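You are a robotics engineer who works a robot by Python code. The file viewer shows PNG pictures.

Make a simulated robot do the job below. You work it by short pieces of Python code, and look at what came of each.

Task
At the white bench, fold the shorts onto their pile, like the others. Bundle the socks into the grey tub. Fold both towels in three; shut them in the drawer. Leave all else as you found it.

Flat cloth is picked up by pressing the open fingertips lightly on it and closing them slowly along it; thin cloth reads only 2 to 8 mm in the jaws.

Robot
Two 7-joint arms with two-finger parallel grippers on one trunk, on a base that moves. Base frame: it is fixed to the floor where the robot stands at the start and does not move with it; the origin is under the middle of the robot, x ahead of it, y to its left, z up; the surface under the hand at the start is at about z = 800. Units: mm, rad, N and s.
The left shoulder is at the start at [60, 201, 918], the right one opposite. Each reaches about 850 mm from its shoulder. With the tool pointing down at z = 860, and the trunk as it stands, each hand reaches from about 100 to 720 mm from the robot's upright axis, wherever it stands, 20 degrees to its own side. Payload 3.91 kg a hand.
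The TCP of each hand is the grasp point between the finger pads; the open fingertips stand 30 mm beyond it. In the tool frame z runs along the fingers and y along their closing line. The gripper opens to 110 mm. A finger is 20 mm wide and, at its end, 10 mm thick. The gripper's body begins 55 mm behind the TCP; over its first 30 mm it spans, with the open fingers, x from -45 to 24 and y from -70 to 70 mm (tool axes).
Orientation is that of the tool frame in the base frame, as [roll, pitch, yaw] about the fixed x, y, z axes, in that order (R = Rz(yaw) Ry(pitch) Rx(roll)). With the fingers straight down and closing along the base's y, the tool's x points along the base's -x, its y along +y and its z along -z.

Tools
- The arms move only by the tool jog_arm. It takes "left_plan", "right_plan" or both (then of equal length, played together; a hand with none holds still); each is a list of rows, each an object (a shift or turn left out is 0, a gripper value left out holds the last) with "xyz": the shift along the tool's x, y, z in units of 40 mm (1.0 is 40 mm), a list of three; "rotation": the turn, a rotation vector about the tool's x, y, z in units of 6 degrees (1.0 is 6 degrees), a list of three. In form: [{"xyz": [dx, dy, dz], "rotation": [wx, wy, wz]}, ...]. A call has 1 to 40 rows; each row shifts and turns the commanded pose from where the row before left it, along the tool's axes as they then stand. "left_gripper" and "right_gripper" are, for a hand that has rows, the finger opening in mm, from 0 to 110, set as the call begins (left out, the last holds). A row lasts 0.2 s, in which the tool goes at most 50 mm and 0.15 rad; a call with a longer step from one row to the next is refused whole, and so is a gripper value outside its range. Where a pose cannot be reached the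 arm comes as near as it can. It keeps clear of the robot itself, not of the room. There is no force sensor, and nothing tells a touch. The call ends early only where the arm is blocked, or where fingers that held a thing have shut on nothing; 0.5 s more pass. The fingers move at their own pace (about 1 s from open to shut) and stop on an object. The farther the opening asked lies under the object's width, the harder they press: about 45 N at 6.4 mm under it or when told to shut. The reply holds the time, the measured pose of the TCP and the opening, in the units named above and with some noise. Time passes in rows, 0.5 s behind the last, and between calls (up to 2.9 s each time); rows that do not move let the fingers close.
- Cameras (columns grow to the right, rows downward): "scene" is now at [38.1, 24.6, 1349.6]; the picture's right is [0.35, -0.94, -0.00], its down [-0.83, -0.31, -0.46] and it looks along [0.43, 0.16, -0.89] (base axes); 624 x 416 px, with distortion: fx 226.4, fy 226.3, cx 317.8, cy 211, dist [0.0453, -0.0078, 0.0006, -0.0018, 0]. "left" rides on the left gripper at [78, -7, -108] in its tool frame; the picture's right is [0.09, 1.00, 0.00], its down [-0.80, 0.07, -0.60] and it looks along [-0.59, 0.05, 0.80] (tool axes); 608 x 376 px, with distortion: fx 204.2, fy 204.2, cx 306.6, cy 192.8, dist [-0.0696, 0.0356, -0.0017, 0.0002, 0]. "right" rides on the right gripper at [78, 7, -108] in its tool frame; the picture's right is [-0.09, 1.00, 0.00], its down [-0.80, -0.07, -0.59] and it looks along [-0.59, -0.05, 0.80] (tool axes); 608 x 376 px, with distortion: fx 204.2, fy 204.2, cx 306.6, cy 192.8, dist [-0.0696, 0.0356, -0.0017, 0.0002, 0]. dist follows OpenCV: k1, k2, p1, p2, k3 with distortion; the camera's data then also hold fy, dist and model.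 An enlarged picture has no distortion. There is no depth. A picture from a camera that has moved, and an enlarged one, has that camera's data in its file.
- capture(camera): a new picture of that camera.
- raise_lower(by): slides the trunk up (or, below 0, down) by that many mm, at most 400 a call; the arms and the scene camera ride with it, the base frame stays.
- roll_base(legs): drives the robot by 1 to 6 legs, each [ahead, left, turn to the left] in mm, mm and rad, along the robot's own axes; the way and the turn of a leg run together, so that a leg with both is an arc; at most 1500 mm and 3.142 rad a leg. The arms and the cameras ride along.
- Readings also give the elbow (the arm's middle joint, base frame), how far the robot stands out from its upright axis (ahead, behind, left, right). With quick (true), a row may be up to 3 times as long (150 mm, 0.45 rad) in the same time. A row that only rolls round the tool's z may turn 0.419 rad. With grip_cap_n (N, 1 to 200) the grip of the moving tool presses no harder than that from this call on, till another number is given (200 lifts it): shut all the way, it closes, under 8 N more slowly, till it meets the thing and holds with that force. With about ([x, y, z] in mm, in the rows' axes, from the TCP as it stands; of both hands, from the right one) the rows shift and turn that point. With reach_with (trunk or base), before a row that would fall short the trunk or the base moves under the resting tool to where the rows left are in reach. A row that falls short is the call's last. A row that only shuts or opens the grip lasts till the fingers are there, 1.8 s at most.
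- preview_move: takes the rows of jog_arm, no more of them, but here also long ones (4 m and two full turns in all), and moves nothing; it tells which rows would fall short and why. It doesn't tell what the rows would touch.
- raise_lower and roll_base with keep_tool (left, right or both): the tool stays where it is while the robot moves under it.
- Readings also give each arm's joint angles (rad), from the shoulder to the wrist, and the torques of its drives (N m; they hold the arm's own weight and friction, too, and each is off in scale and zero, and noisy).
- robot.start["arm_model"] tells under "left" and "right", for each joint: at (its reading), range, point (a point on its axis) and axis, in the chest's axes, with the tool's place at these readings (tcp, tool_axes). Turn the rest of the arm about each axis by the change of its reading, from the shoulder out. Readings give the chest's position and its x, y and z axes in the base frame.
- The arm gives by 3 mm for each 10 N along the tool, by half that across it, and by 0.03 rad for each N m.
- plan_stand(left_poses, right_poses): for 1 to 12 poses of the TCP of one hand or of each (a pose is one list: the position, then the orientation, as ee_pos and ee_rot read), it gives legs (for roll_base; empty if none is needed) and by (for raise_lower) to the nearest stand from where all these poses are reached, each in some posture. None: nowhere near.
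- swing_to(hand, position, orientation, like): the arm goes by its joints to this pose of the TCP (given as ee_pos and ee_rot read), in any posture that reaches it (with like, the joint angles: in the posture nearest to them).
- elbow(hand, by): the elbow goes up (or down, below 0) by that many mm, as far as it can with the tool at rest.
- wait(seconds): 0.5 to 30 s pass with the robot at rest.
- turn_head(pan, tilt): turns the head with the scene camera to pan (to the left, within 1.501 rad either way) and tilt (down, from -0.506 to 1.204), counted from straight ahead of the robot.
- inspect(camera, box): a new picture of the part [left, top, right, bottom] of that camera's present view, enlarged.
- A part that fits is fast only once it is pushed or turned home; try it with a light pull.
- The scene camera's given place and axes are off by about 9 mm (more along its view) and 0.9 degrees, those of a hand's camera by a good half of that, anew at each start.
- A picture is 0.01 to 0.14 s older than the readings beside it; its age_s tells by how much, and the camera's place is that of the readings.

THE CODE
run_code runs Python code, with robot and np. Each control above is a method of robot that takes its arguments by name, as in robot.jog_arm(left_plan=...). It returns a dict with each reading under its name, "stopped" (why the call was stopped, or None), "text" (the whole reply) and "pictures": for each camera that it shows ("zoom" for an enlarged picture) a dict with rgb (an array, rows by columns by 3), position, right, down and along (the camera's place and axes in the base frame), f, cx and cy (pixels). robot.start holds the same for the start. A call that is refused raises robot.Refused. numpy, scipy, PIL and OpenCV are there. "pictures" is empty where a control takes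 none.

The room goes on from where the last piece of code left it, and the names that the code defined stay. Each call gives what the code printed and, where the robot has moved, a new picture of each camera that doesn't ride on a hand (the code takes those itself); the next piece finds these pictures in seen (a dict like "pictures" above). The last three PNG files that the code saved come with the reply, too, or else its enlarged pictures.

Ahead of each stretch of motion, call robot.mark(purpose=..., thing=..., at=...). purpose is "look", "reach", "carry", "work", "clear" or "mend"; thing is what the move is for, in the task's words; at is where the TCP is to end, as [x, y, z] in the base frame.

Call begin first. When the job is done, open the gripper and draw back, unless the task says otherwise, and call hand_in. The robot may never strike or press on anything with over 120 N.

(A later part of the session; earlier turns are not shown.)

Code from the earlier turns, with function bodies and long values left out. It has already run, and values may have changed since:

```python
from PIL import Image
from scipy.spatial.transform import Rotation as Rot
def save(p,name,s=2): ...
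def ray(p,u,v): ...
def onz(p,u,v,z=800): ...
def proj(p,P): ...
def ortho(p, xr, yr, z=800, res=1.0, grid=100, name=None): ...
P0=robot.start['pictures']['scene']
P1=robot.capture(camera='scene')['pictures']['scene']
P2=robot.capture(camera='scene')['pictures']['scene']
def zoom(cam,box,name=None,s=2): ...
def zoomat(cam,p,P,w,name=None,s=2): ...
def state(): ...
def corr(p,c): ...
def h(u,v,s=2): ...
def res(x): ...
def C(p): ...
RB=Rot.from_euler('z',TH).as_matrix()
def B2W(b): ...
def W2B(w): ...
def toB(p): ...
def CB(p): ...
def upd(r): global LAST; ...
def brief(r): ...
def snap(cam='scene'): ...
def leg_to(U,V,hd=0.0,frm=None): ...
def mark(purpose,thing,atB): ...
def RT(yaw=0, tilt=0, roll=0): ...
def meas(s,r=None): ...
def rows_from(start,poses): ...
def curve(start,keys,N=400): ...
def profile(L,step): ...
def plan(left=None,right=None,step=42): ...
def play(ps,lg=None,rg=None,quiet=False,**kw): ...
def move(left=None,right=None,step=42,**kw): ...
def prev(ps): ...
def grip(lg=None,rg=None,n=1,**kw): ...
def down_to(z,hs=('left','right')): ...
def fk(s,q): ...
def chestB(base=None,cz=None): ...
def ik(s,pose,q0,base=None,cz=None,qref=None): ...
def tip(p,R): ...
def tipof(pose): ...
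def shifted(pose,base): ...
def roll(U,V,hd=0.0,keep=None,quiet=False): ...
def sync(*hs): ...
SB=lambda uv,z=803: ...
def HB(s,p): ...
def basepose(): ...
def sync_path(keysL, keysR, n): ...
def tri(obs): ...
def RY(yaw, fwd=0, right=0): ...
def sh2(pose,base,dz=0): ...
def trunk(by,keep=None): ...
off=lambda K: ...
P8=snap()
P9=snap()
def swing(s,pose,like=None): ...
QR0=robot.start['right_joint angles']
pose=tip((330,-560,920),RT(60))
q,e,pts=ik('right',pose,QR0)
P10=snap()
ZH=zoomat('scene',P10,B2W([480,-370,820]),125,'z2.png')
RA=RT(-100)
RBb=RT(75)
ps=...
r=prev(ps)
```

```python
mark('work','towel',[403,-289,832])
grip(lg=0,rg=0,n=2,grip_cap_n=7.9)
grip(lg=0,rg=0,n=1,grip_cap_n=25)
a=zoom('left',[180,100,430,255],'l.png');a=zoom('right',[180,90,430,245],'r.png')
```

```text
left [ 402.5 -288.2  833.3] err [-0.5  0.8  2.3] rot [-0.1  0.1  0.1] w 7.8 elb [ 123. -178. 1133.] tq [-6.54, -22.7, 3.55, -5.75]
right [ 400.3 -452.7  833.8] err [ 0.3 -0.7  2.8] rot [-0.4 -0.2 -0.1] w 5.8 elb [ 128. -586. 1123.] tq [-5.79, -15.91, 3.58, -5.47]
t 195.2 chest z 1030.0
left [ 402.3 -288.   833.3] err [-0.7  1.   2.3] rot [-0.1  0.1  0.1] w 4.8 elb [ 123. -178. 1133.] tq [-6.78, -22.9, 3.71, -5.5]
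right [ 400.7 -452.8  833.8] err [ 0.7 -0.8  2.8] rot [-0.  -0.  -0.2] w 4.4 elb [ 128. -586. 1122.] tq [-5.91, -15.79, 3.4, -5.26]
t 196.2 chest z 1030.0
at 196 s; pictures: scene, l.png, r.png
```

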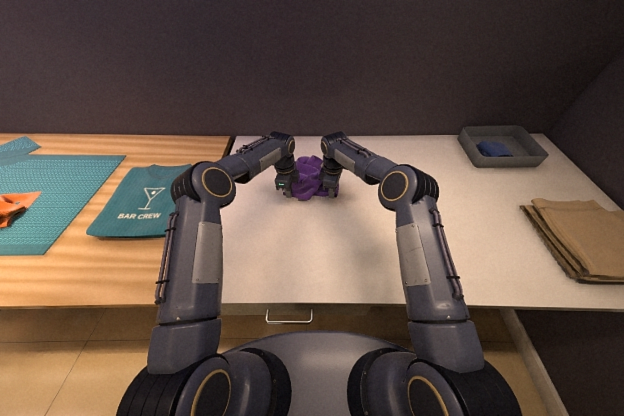

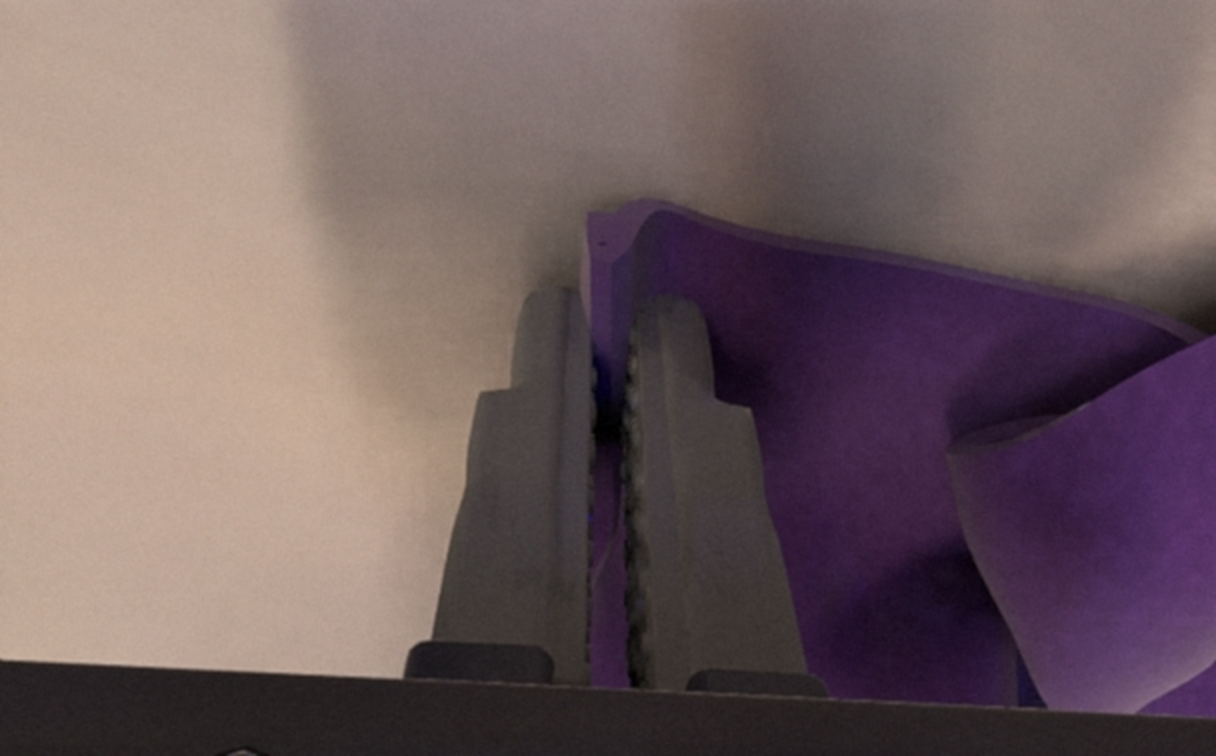

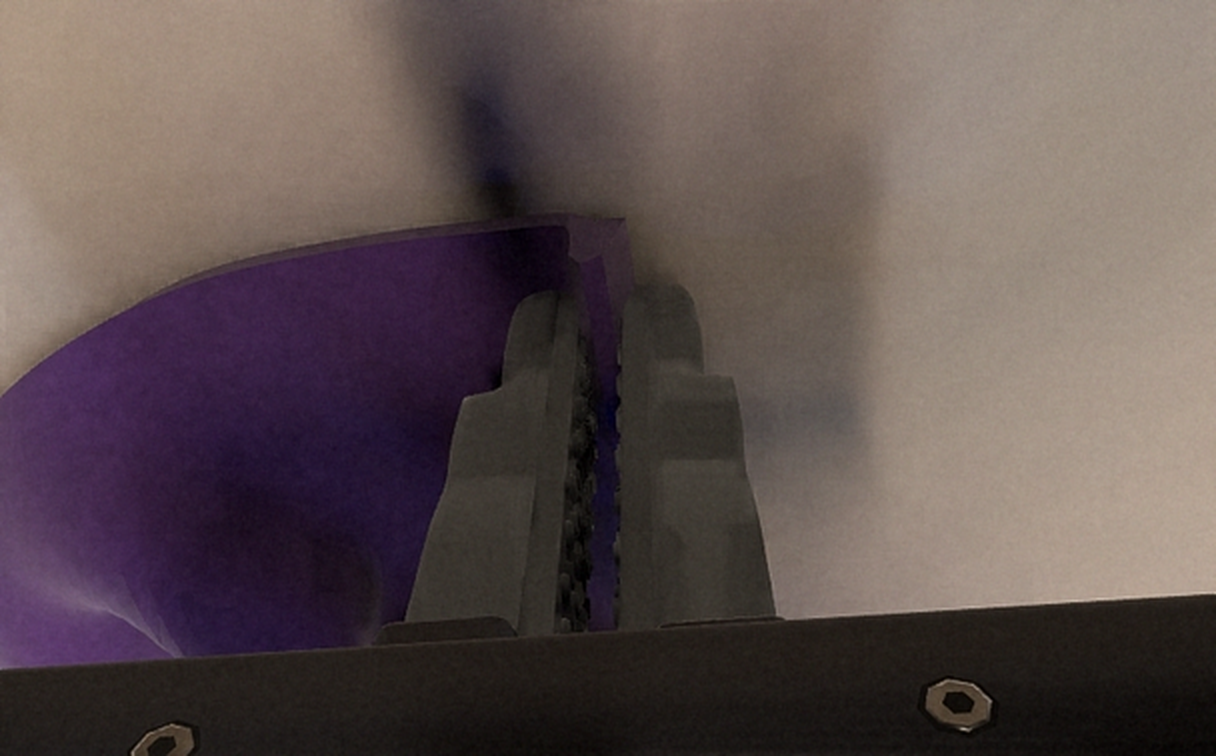

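```python
RL9=RT(-90); RR9=RT(90)
move(left=[tip((402,-285,850),RA),tip((385,-260,1010),RY(-90,15))],right=[tip((400,-455,850),RBb),tip((385,-490,1010),RY(90,15))],step=32)
P10=snap();ZH=zoomat('scene',P10,B2W([430,-375,900]),160,'z2.png')
save(snap('right'),'r.png');save(snap('left'),'l.png')
```

```text
left [ 377.5 -259.  1039.9] err [0.2 1.  0.9] rot [-0.  -0.1 -0.1] w 4.4 elb [  35. -136. 1265.] tq [-6.22, -20.3, 4.7, -7.82]
right [ 376.8 -490.1 1040.1] err [-0.4 -0.1  1.1] rot [-0.1  0.  -0.3] w 4.4 elb [  48. -641. 1260.] tq [-5.17, -14.65, 3.85, -7.16]
t 199.2 chest z 1029.9
at 200 s; pictures: scene, z2.png, r.png, l.png
```

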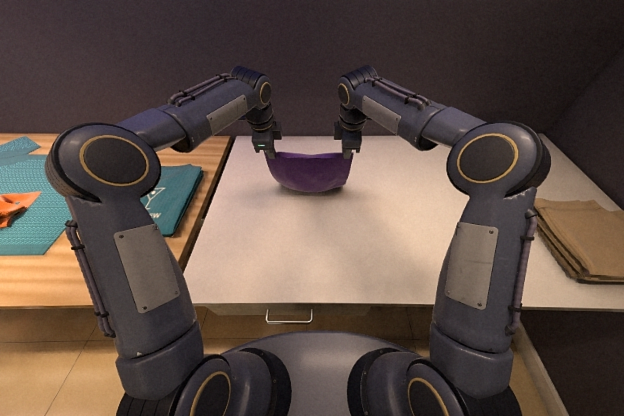

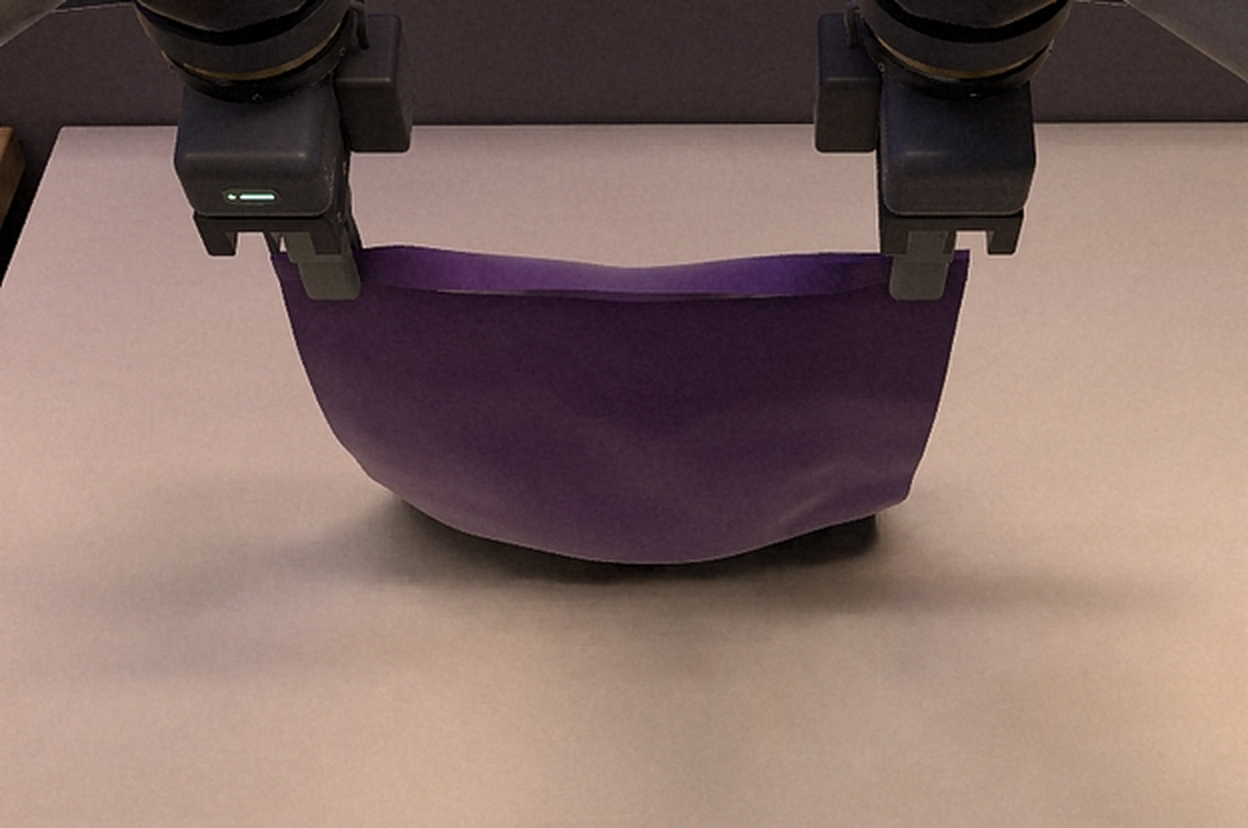

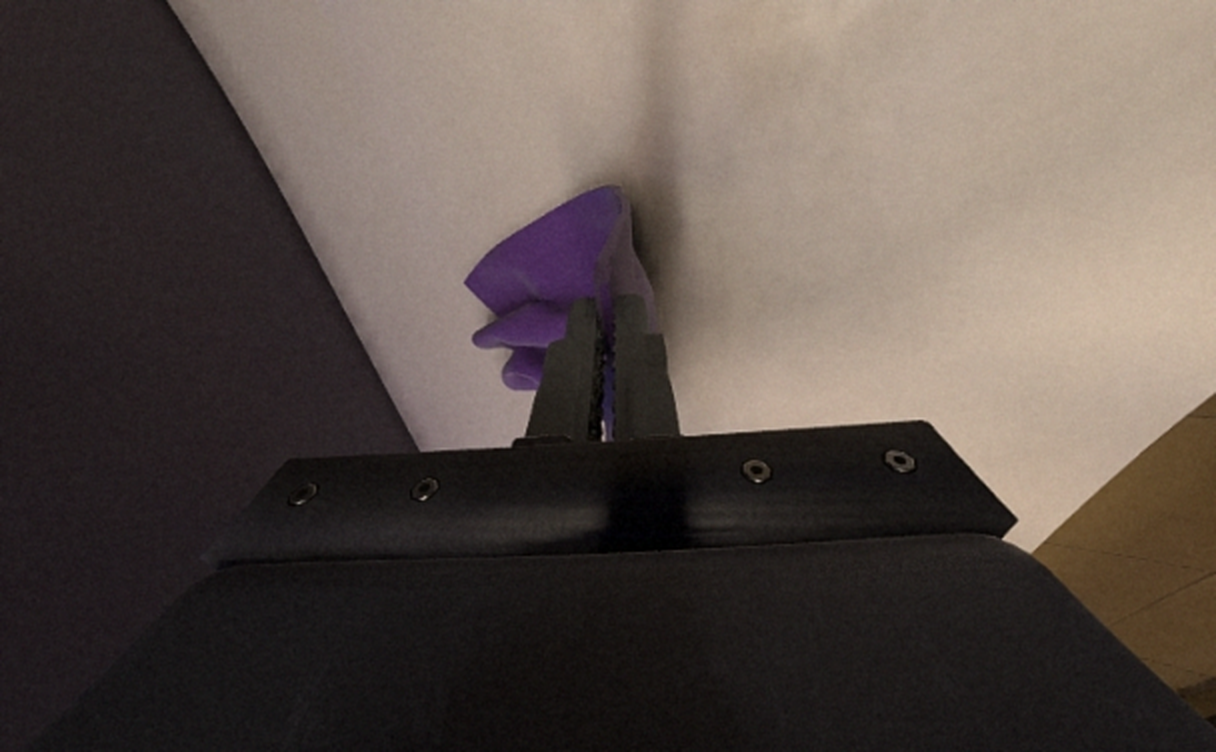

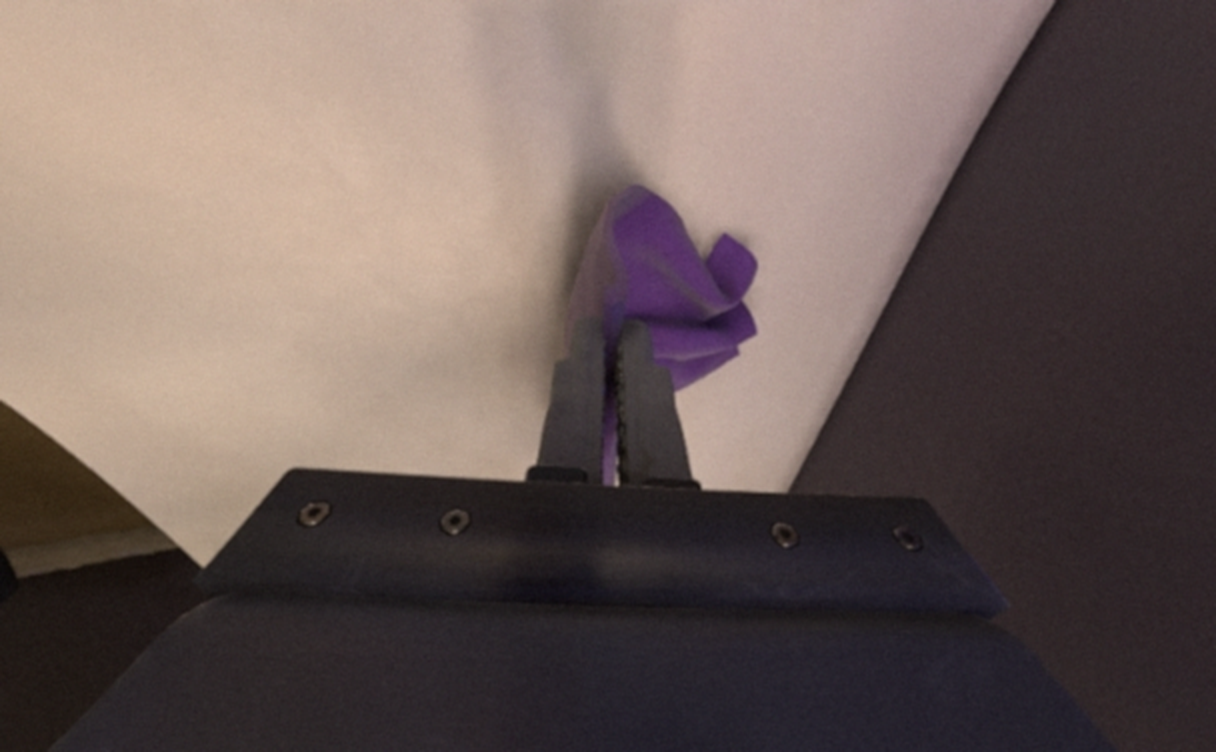

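```python
trunk(110)
move(left=[tip((400,-257,1250),RY(-90,30))],right=[tip((400,-493,1250),RY(90,30))],step=36)
P10=snap();ZH=zoomat('scene',P10,B2W([420,-375,1050]),260,'z2.png')
save(snap('right'),'r.png');save(snap('left'),'l.png')
```

```text
chest z 1139.8 None
left [ 384.7 -257.5 1278.1] err [-0.3 -0.5  2.1] rot [-0.3  0.1  0. ] w 4.4 elb [  -6. -136. 1410.] tq [-5.35, -19.47, 2.88, -8.08]
right [ 385.  -493.1 1277.6] err [ 0.  -0.1  1.6] rot [-0.2 -0.1  0.4] w 4.1 elb [  10. -644. 1405.] tq [-4.05, -13.87, 2.51, -7.28]
t 203.5 chest z 1139.8
at 205 s; pictures: scene, z2.png, r.png, l.png
```

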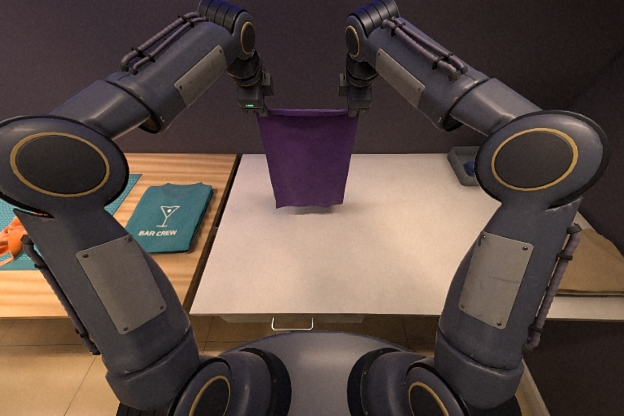

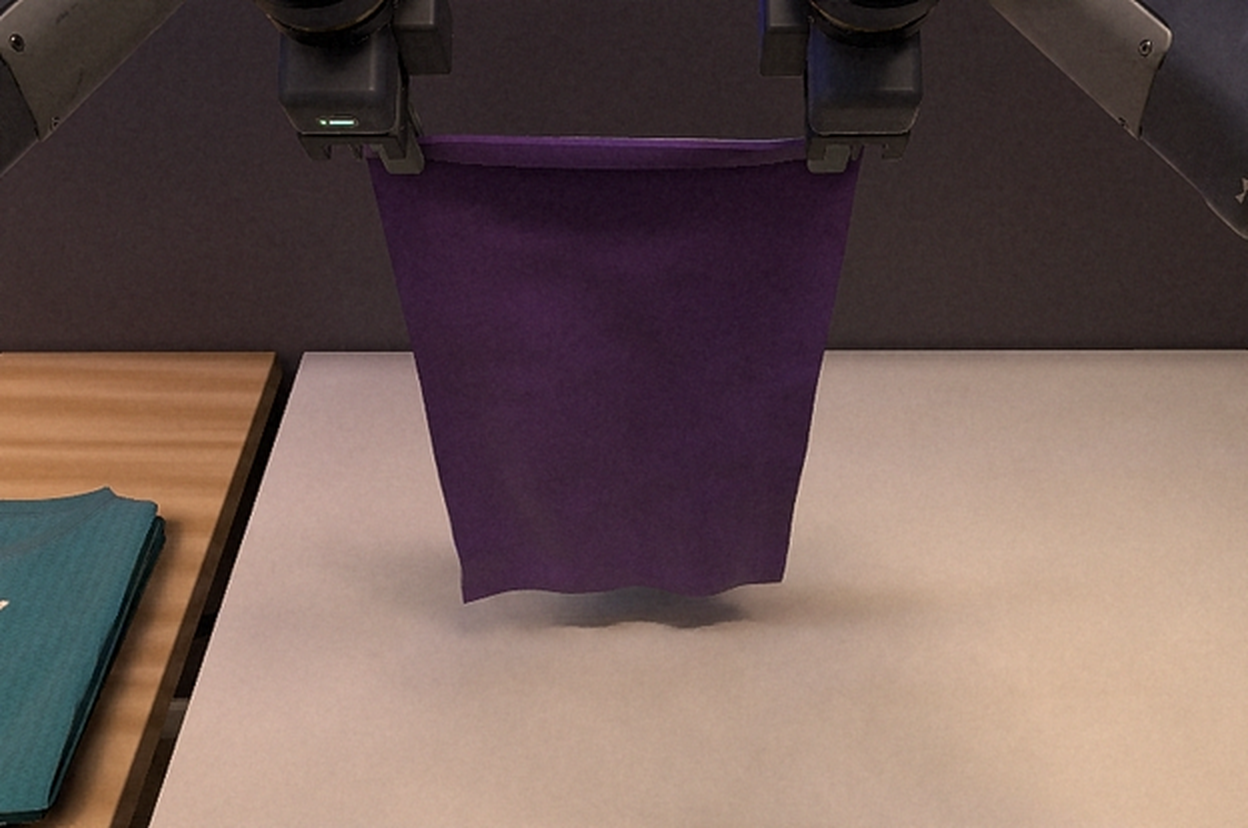

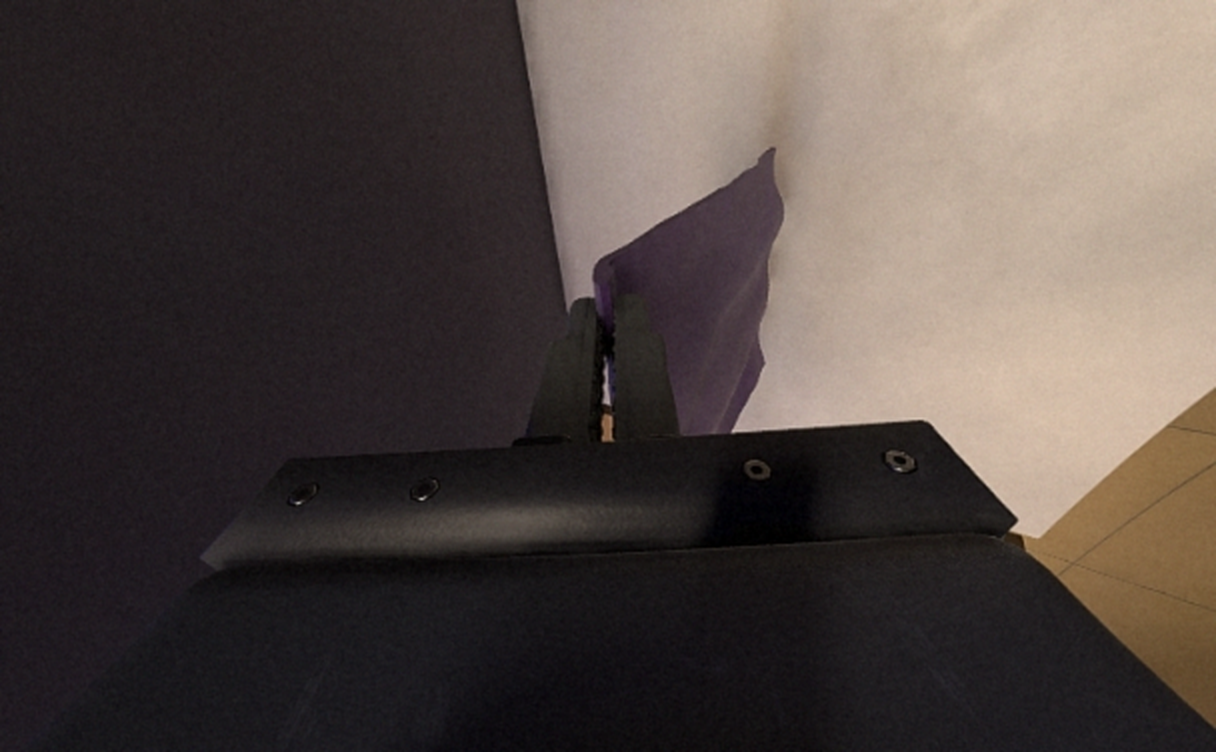

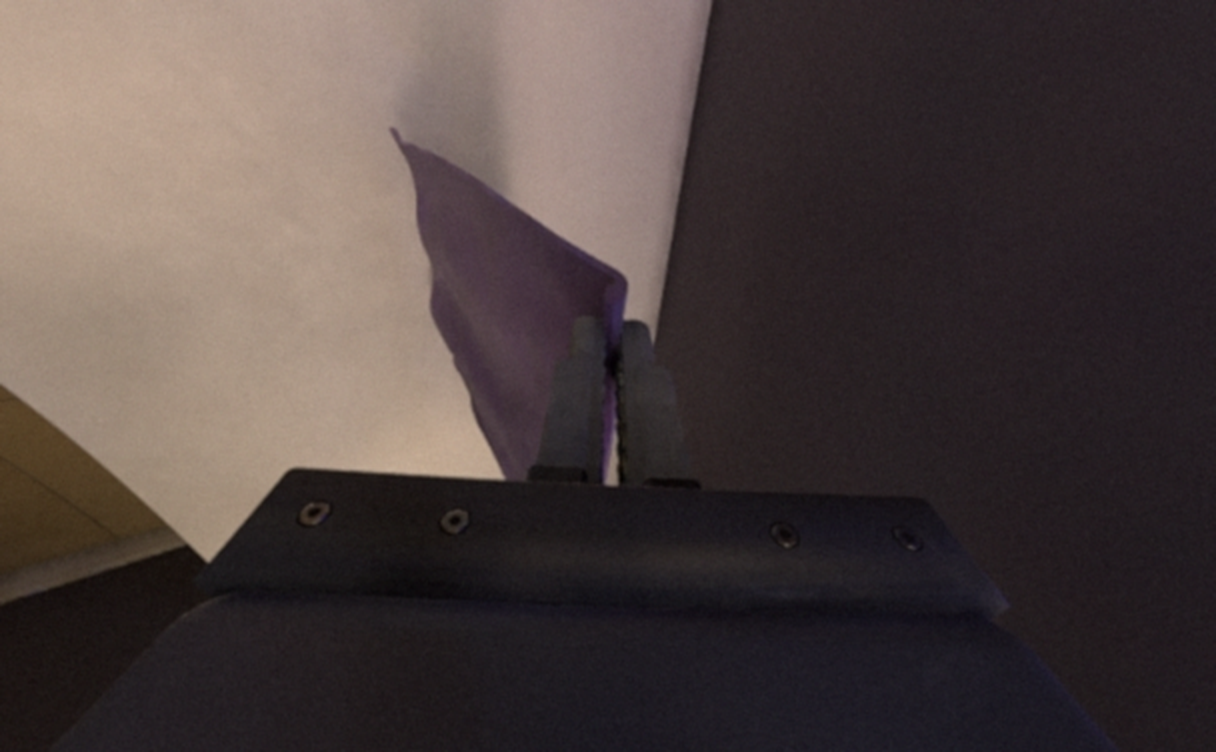

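```python
Hl=HB('left',snap('left'));Hr=HB('right',snap('right'))
print(tri([(CB(ZH),h(463,603)),(Hl,h(392,128))]),tri([(CB(ZH),h(783,582)),(Hr,h(772,148))]))
Image.fromarray(P2['rgb'][55:200,0:290]).resize((1160,580),Image.LANCZOS).save('a.png')
Image.fromarray(P9['rgb']).resize((1248,832),Image.LANCZOS).save('b.png')
```

```text
(array([ 371.8, -231.7,  881.1]), [3.6, 3.6]) (array([ 435.3, -498.5,  836.9]), [4.7, 4.7])
at 207 s; pictures: a.png, b.png
```

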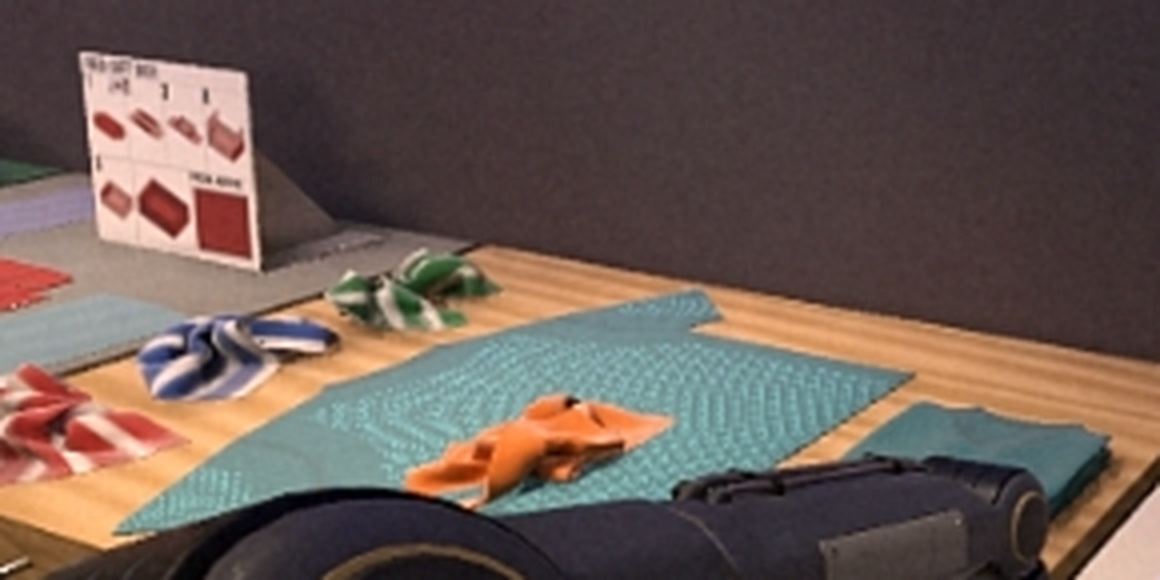

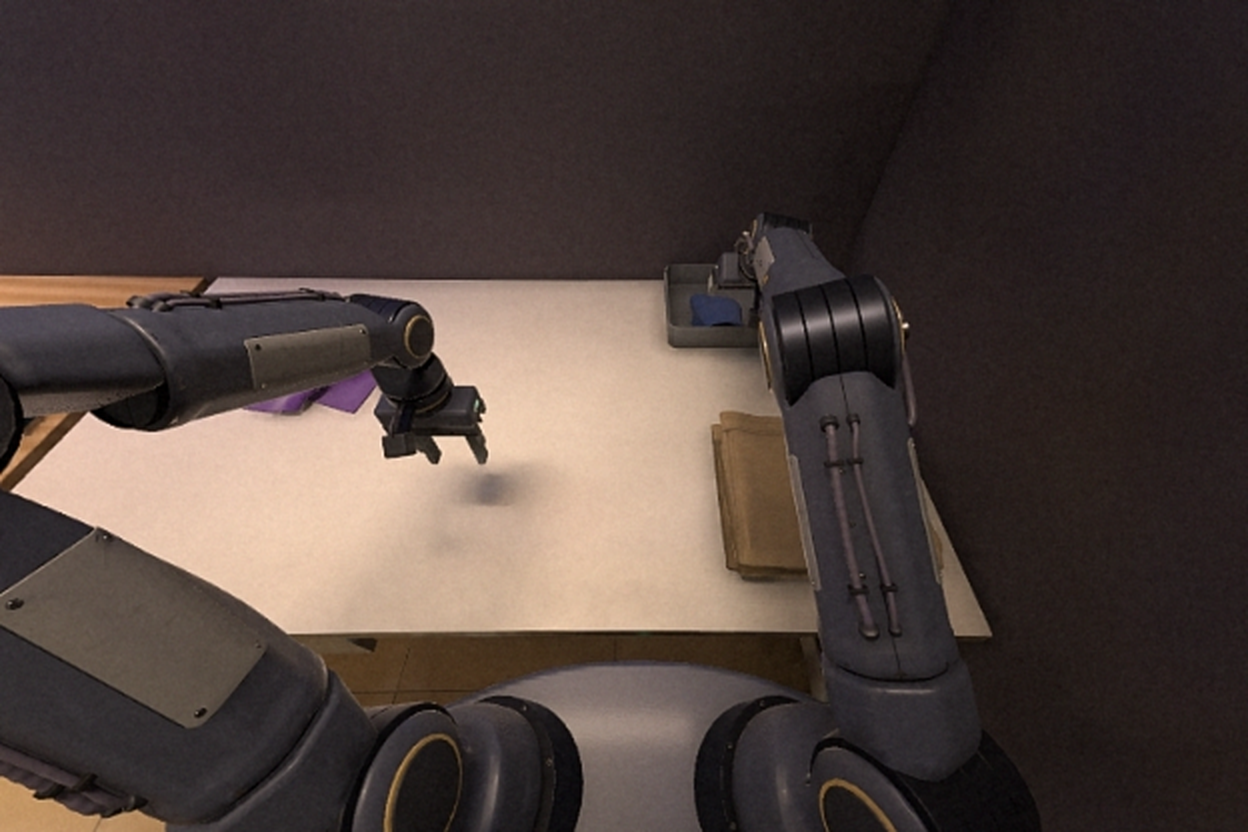

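```python
mark('work','towel',[135,-257,950])
def both(K,vl=-257,vr=-493,**kw):
    return move(left=[tip((u,vl,z),RY(-90,a)) for u,z,a in K],right=[tip((u,vr,z),RY(90,a)) for u,z,a in K],**kw)
both([(455,1240,34),(462,1215,35),(425,1175,33),(330,1092,28),(220,992,18),(135,918,8)],step=30)
P10=snap();ZH=zoomat('scene',P10,B2W([280,-375,830]),180,'z2.png')
HR=snap('right');HL=snap('left');save(HR,'r.png');save(HL,'l.png')
```

```text
left [ 130.5 -257.9  950. ] err [-0.4 -0.9  2.3] rot [-0.2 -0.2  0. ] w 4.4 elb [ -14. -123. 1412.] tq [-4.59, -13.38, 1.97, -3.29]
right [ 130.6 -494.   949.8] err [-0.3 -1.   2.1] rot [-0.3 -0.5  0.5] w 4.4 elb [   6. -651. 1406.] tq [-2.5, -9.15, 2.95, -4.2]
t 211.9 chest z 1139.7
at 213 s; pictures: scene, z2.png, r.png, l.png
```

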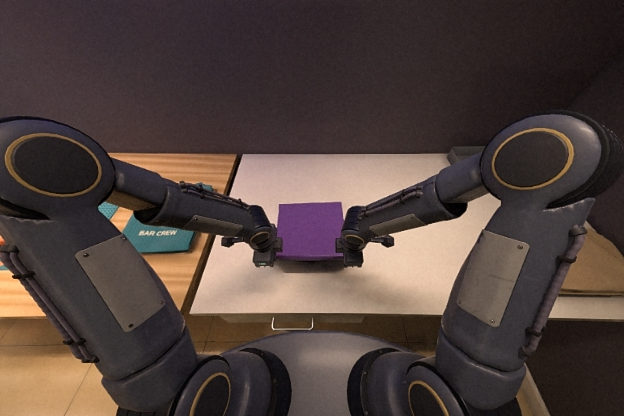

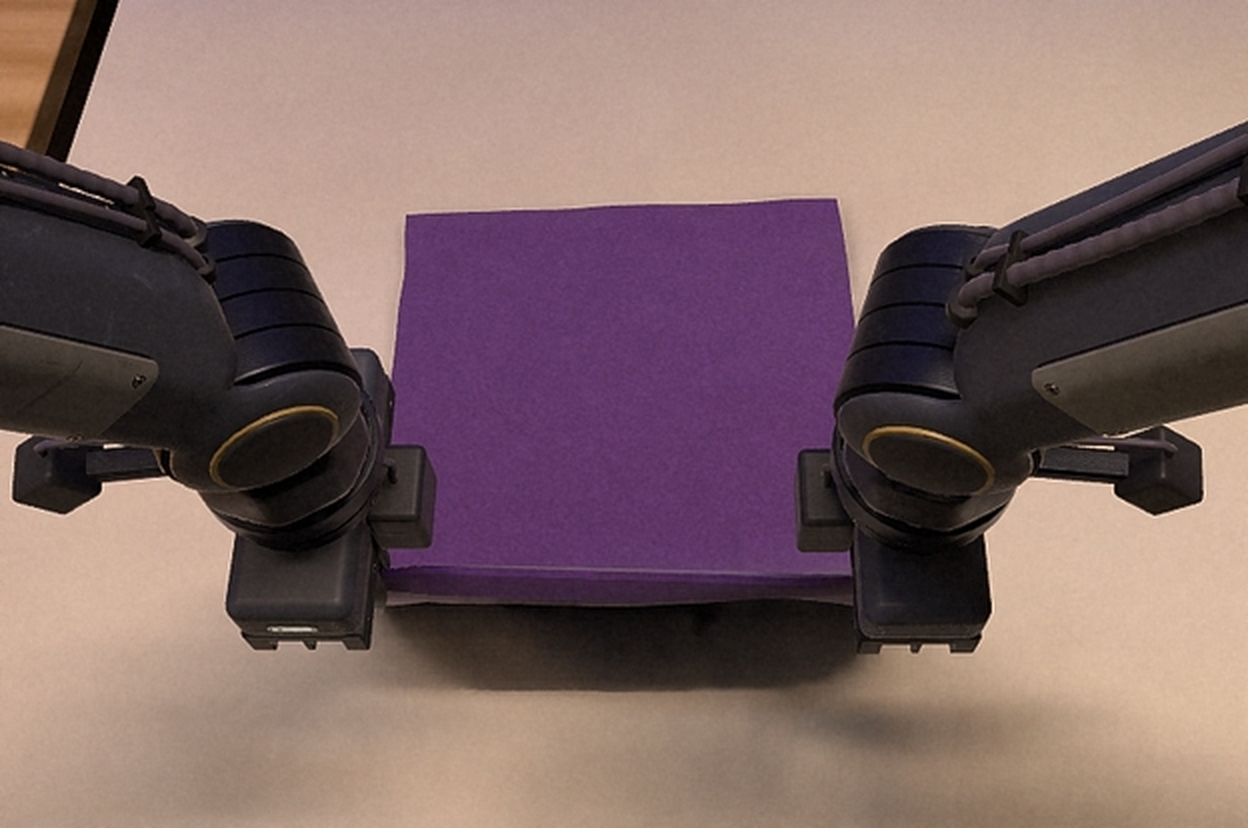

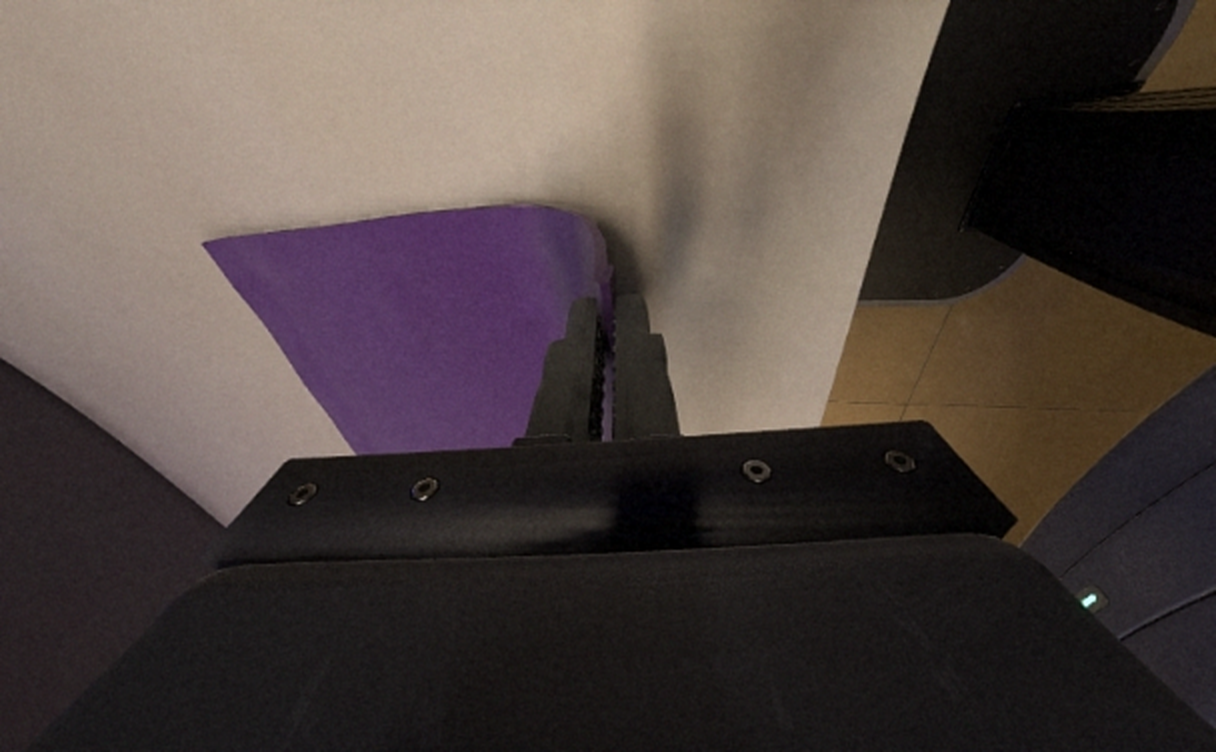

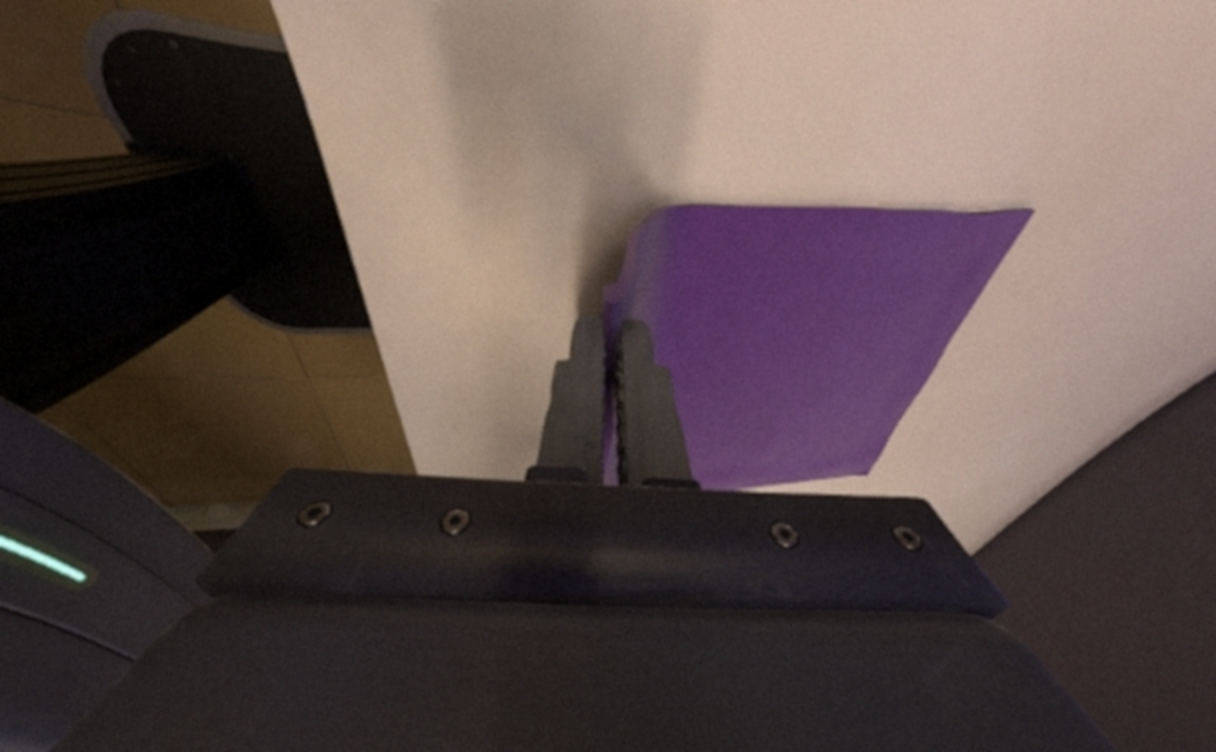

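```python
print(SB((406,214),805).round(),SB((836,198),805).round(),SB((393,375),805).round(),SB((853,325),805).round())
Hl=HB('left',HL);Hr=HB('right',HR)
print([onz(Hl,*h(*uv),804).round() for uv in[(1033,210),(868,474),(800,207),(690,204)]],[onz(Hr,*h(*uv),804).round() for uv in[(202,243),(400,217),(500,205)]])
```

```text
[ 449. -225.  805.] [ 462. -500.  805.] [ 326. -231.  805.] [ 362. -504.  805.]
[array([ 434., -225.,  804.]), array([ 448., -492.,  804.]), array([ 265., -232.,  804.]), array([ 194., -235.,  804.])] [array([ 460., -500.,  804.]), array([ 290., -509.,  804.]), array([ 220., -512.,  804.])]
at 213 s; pictures: none, as the robot has not moved
```

```python
mark('work','towel',[278,-252,848])
K=[(165,916,0),(215,886,-10),(252,846,-20),(271,820,-28)]
def both2(K,dl,dr,yaw=0,**kw):
    n=len(K)
    return move(left=[tip((u+dl[0]*(i+1)/n,dl[1],z),RY(-90+yaw,a)) for i,(u,z,a) in enumerate(K)],right=[tip((u+dr[0]*(i+1)/n,dr[1],z),RY(90+yaw,a)) for i,(u,z,a) in enumerate(K)],**kw)
both2(K,(-5,-253),(5,-489),yaw=2,step=22)
P10=snap();ZH=zoomat('scene',P10,B2W([300,-375,810]),150,'z2.png')
HR=snap('right');HL=snap('left');save(HR,'r.png');save(HL,'l.png')
```

```text
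left [ 280.3 -253.7  849.2] err [ 0.2 -0.7  2.7] rot [-0.2 -0.5  0.1] w 4.4 elb [ 130. -149. 1201.] tq [-6.61, -23.82, 3.05, -4.63]
right [ 290.1 -489.6  848.5] err [-0.  -0.6  2. ] rot [ 0.2 -0.2  0.4] w 4.1 elb [ 139. -618. 1178.] tq [-5.8, -16.74, 3.12, -5.23]
t 215.6 chest z 1139.7
at 216 s; pictures: scene, z2.png, r.png, l.png
```

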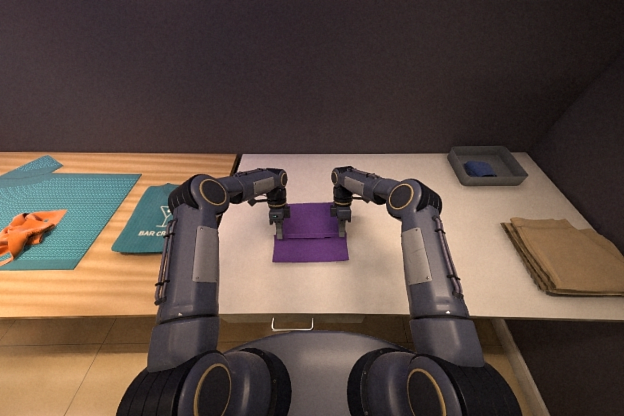

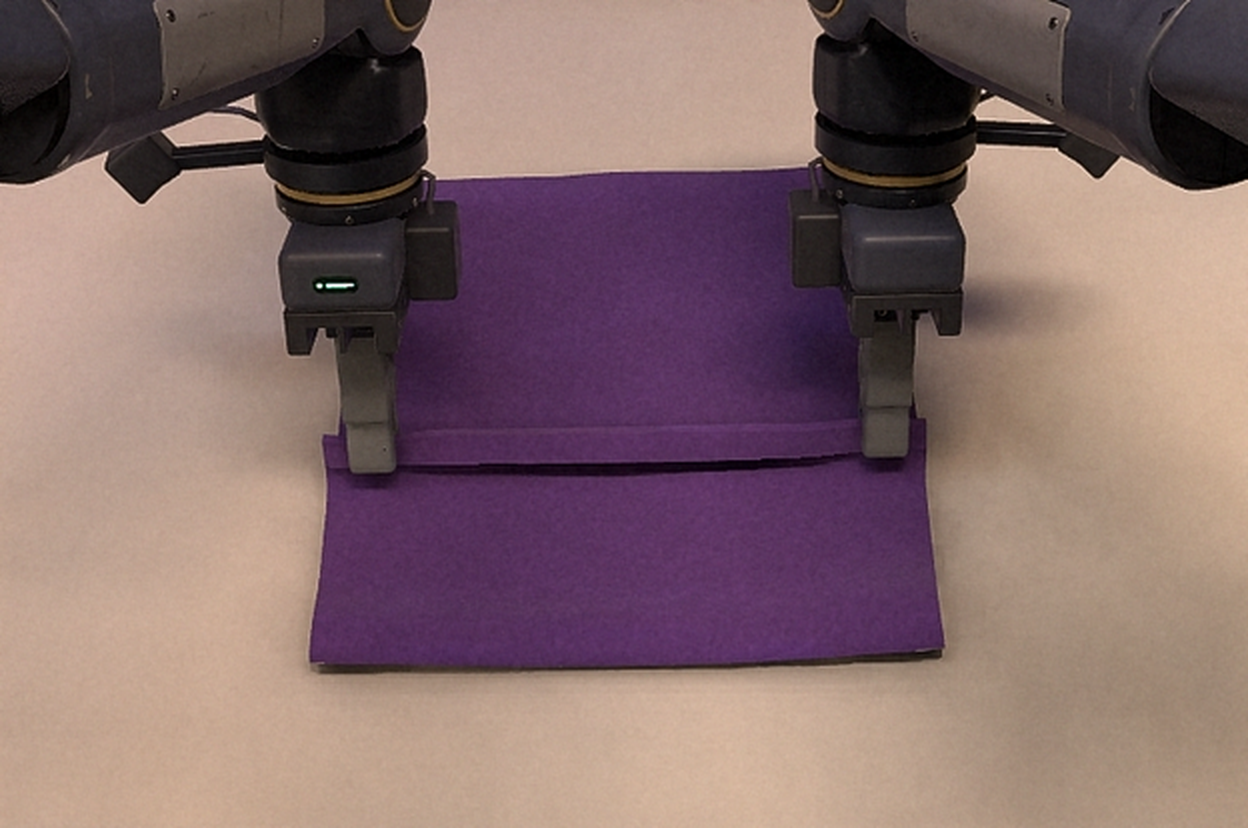

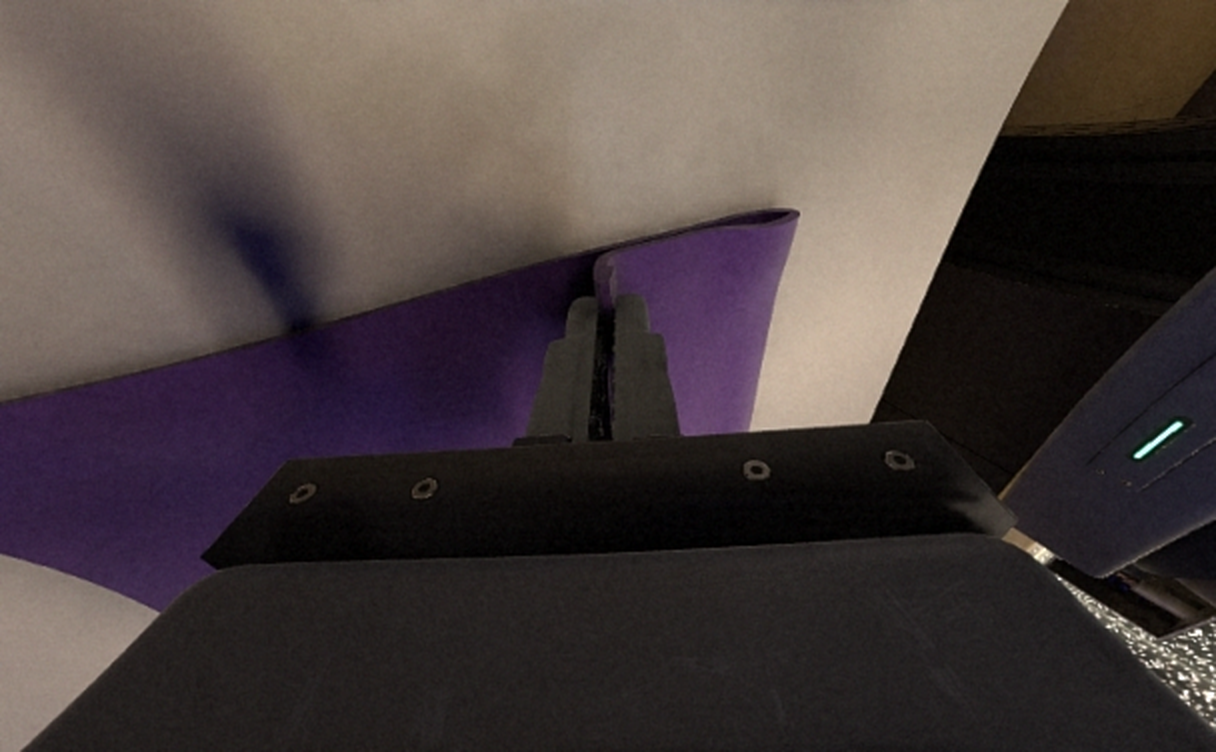

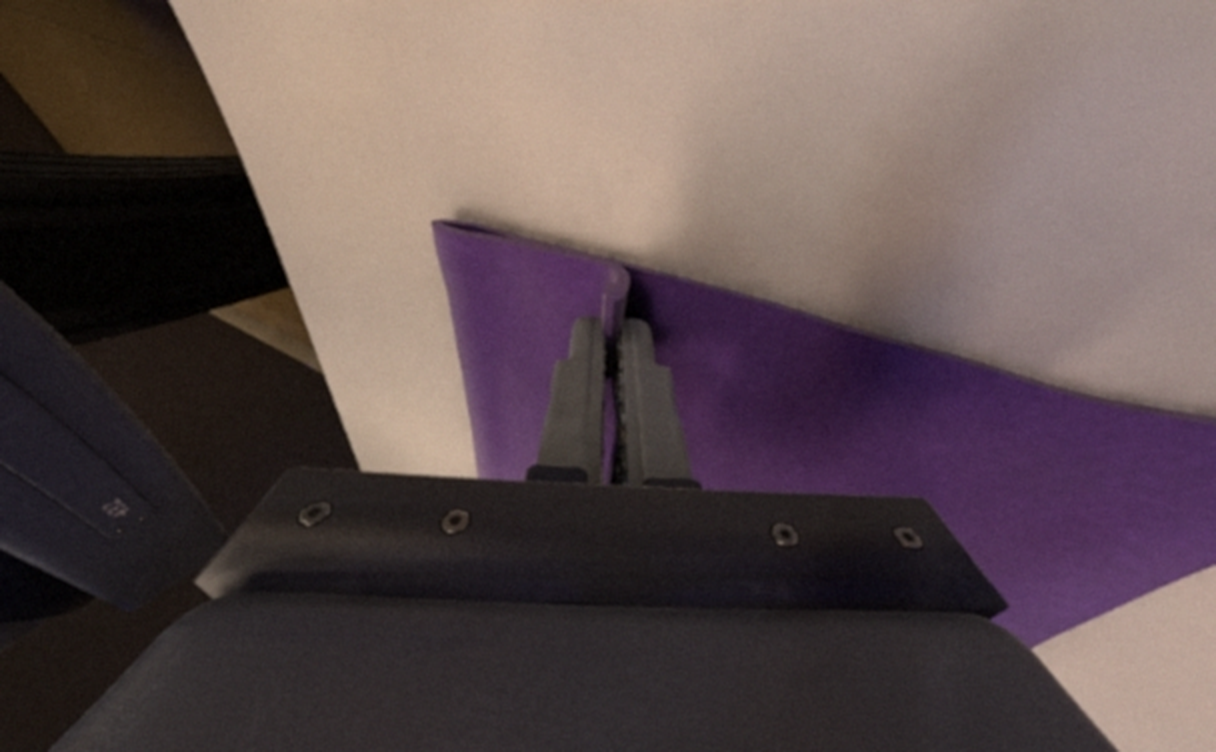

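```python
print(SB((310,662),809).round(),SB((945,649),809).round(),SB((620,668),809).round(),SB((440,181),805).round(),SB((805,169),805).round())
sync()
mark('clear','towel',[330,-252,880])
grip(lg=22,rg=22,n=1,quiet=True)
HR=snap('right');HL=snap('left');save(HR,'r.png');save(HL,'l.png')
P10=snap();ZH=zoomat('scene',P10,B2W([300,-375,810]),150,'z2.png')
```

```text
[ 172. -233.  809.] [ 179. -512.  809.] [ 170. -370.  809.] [ 450. -266.  805.] [ 458. -460.  805.]
at 221 s; pictures: scene, r.png, l.png, z2.png
```

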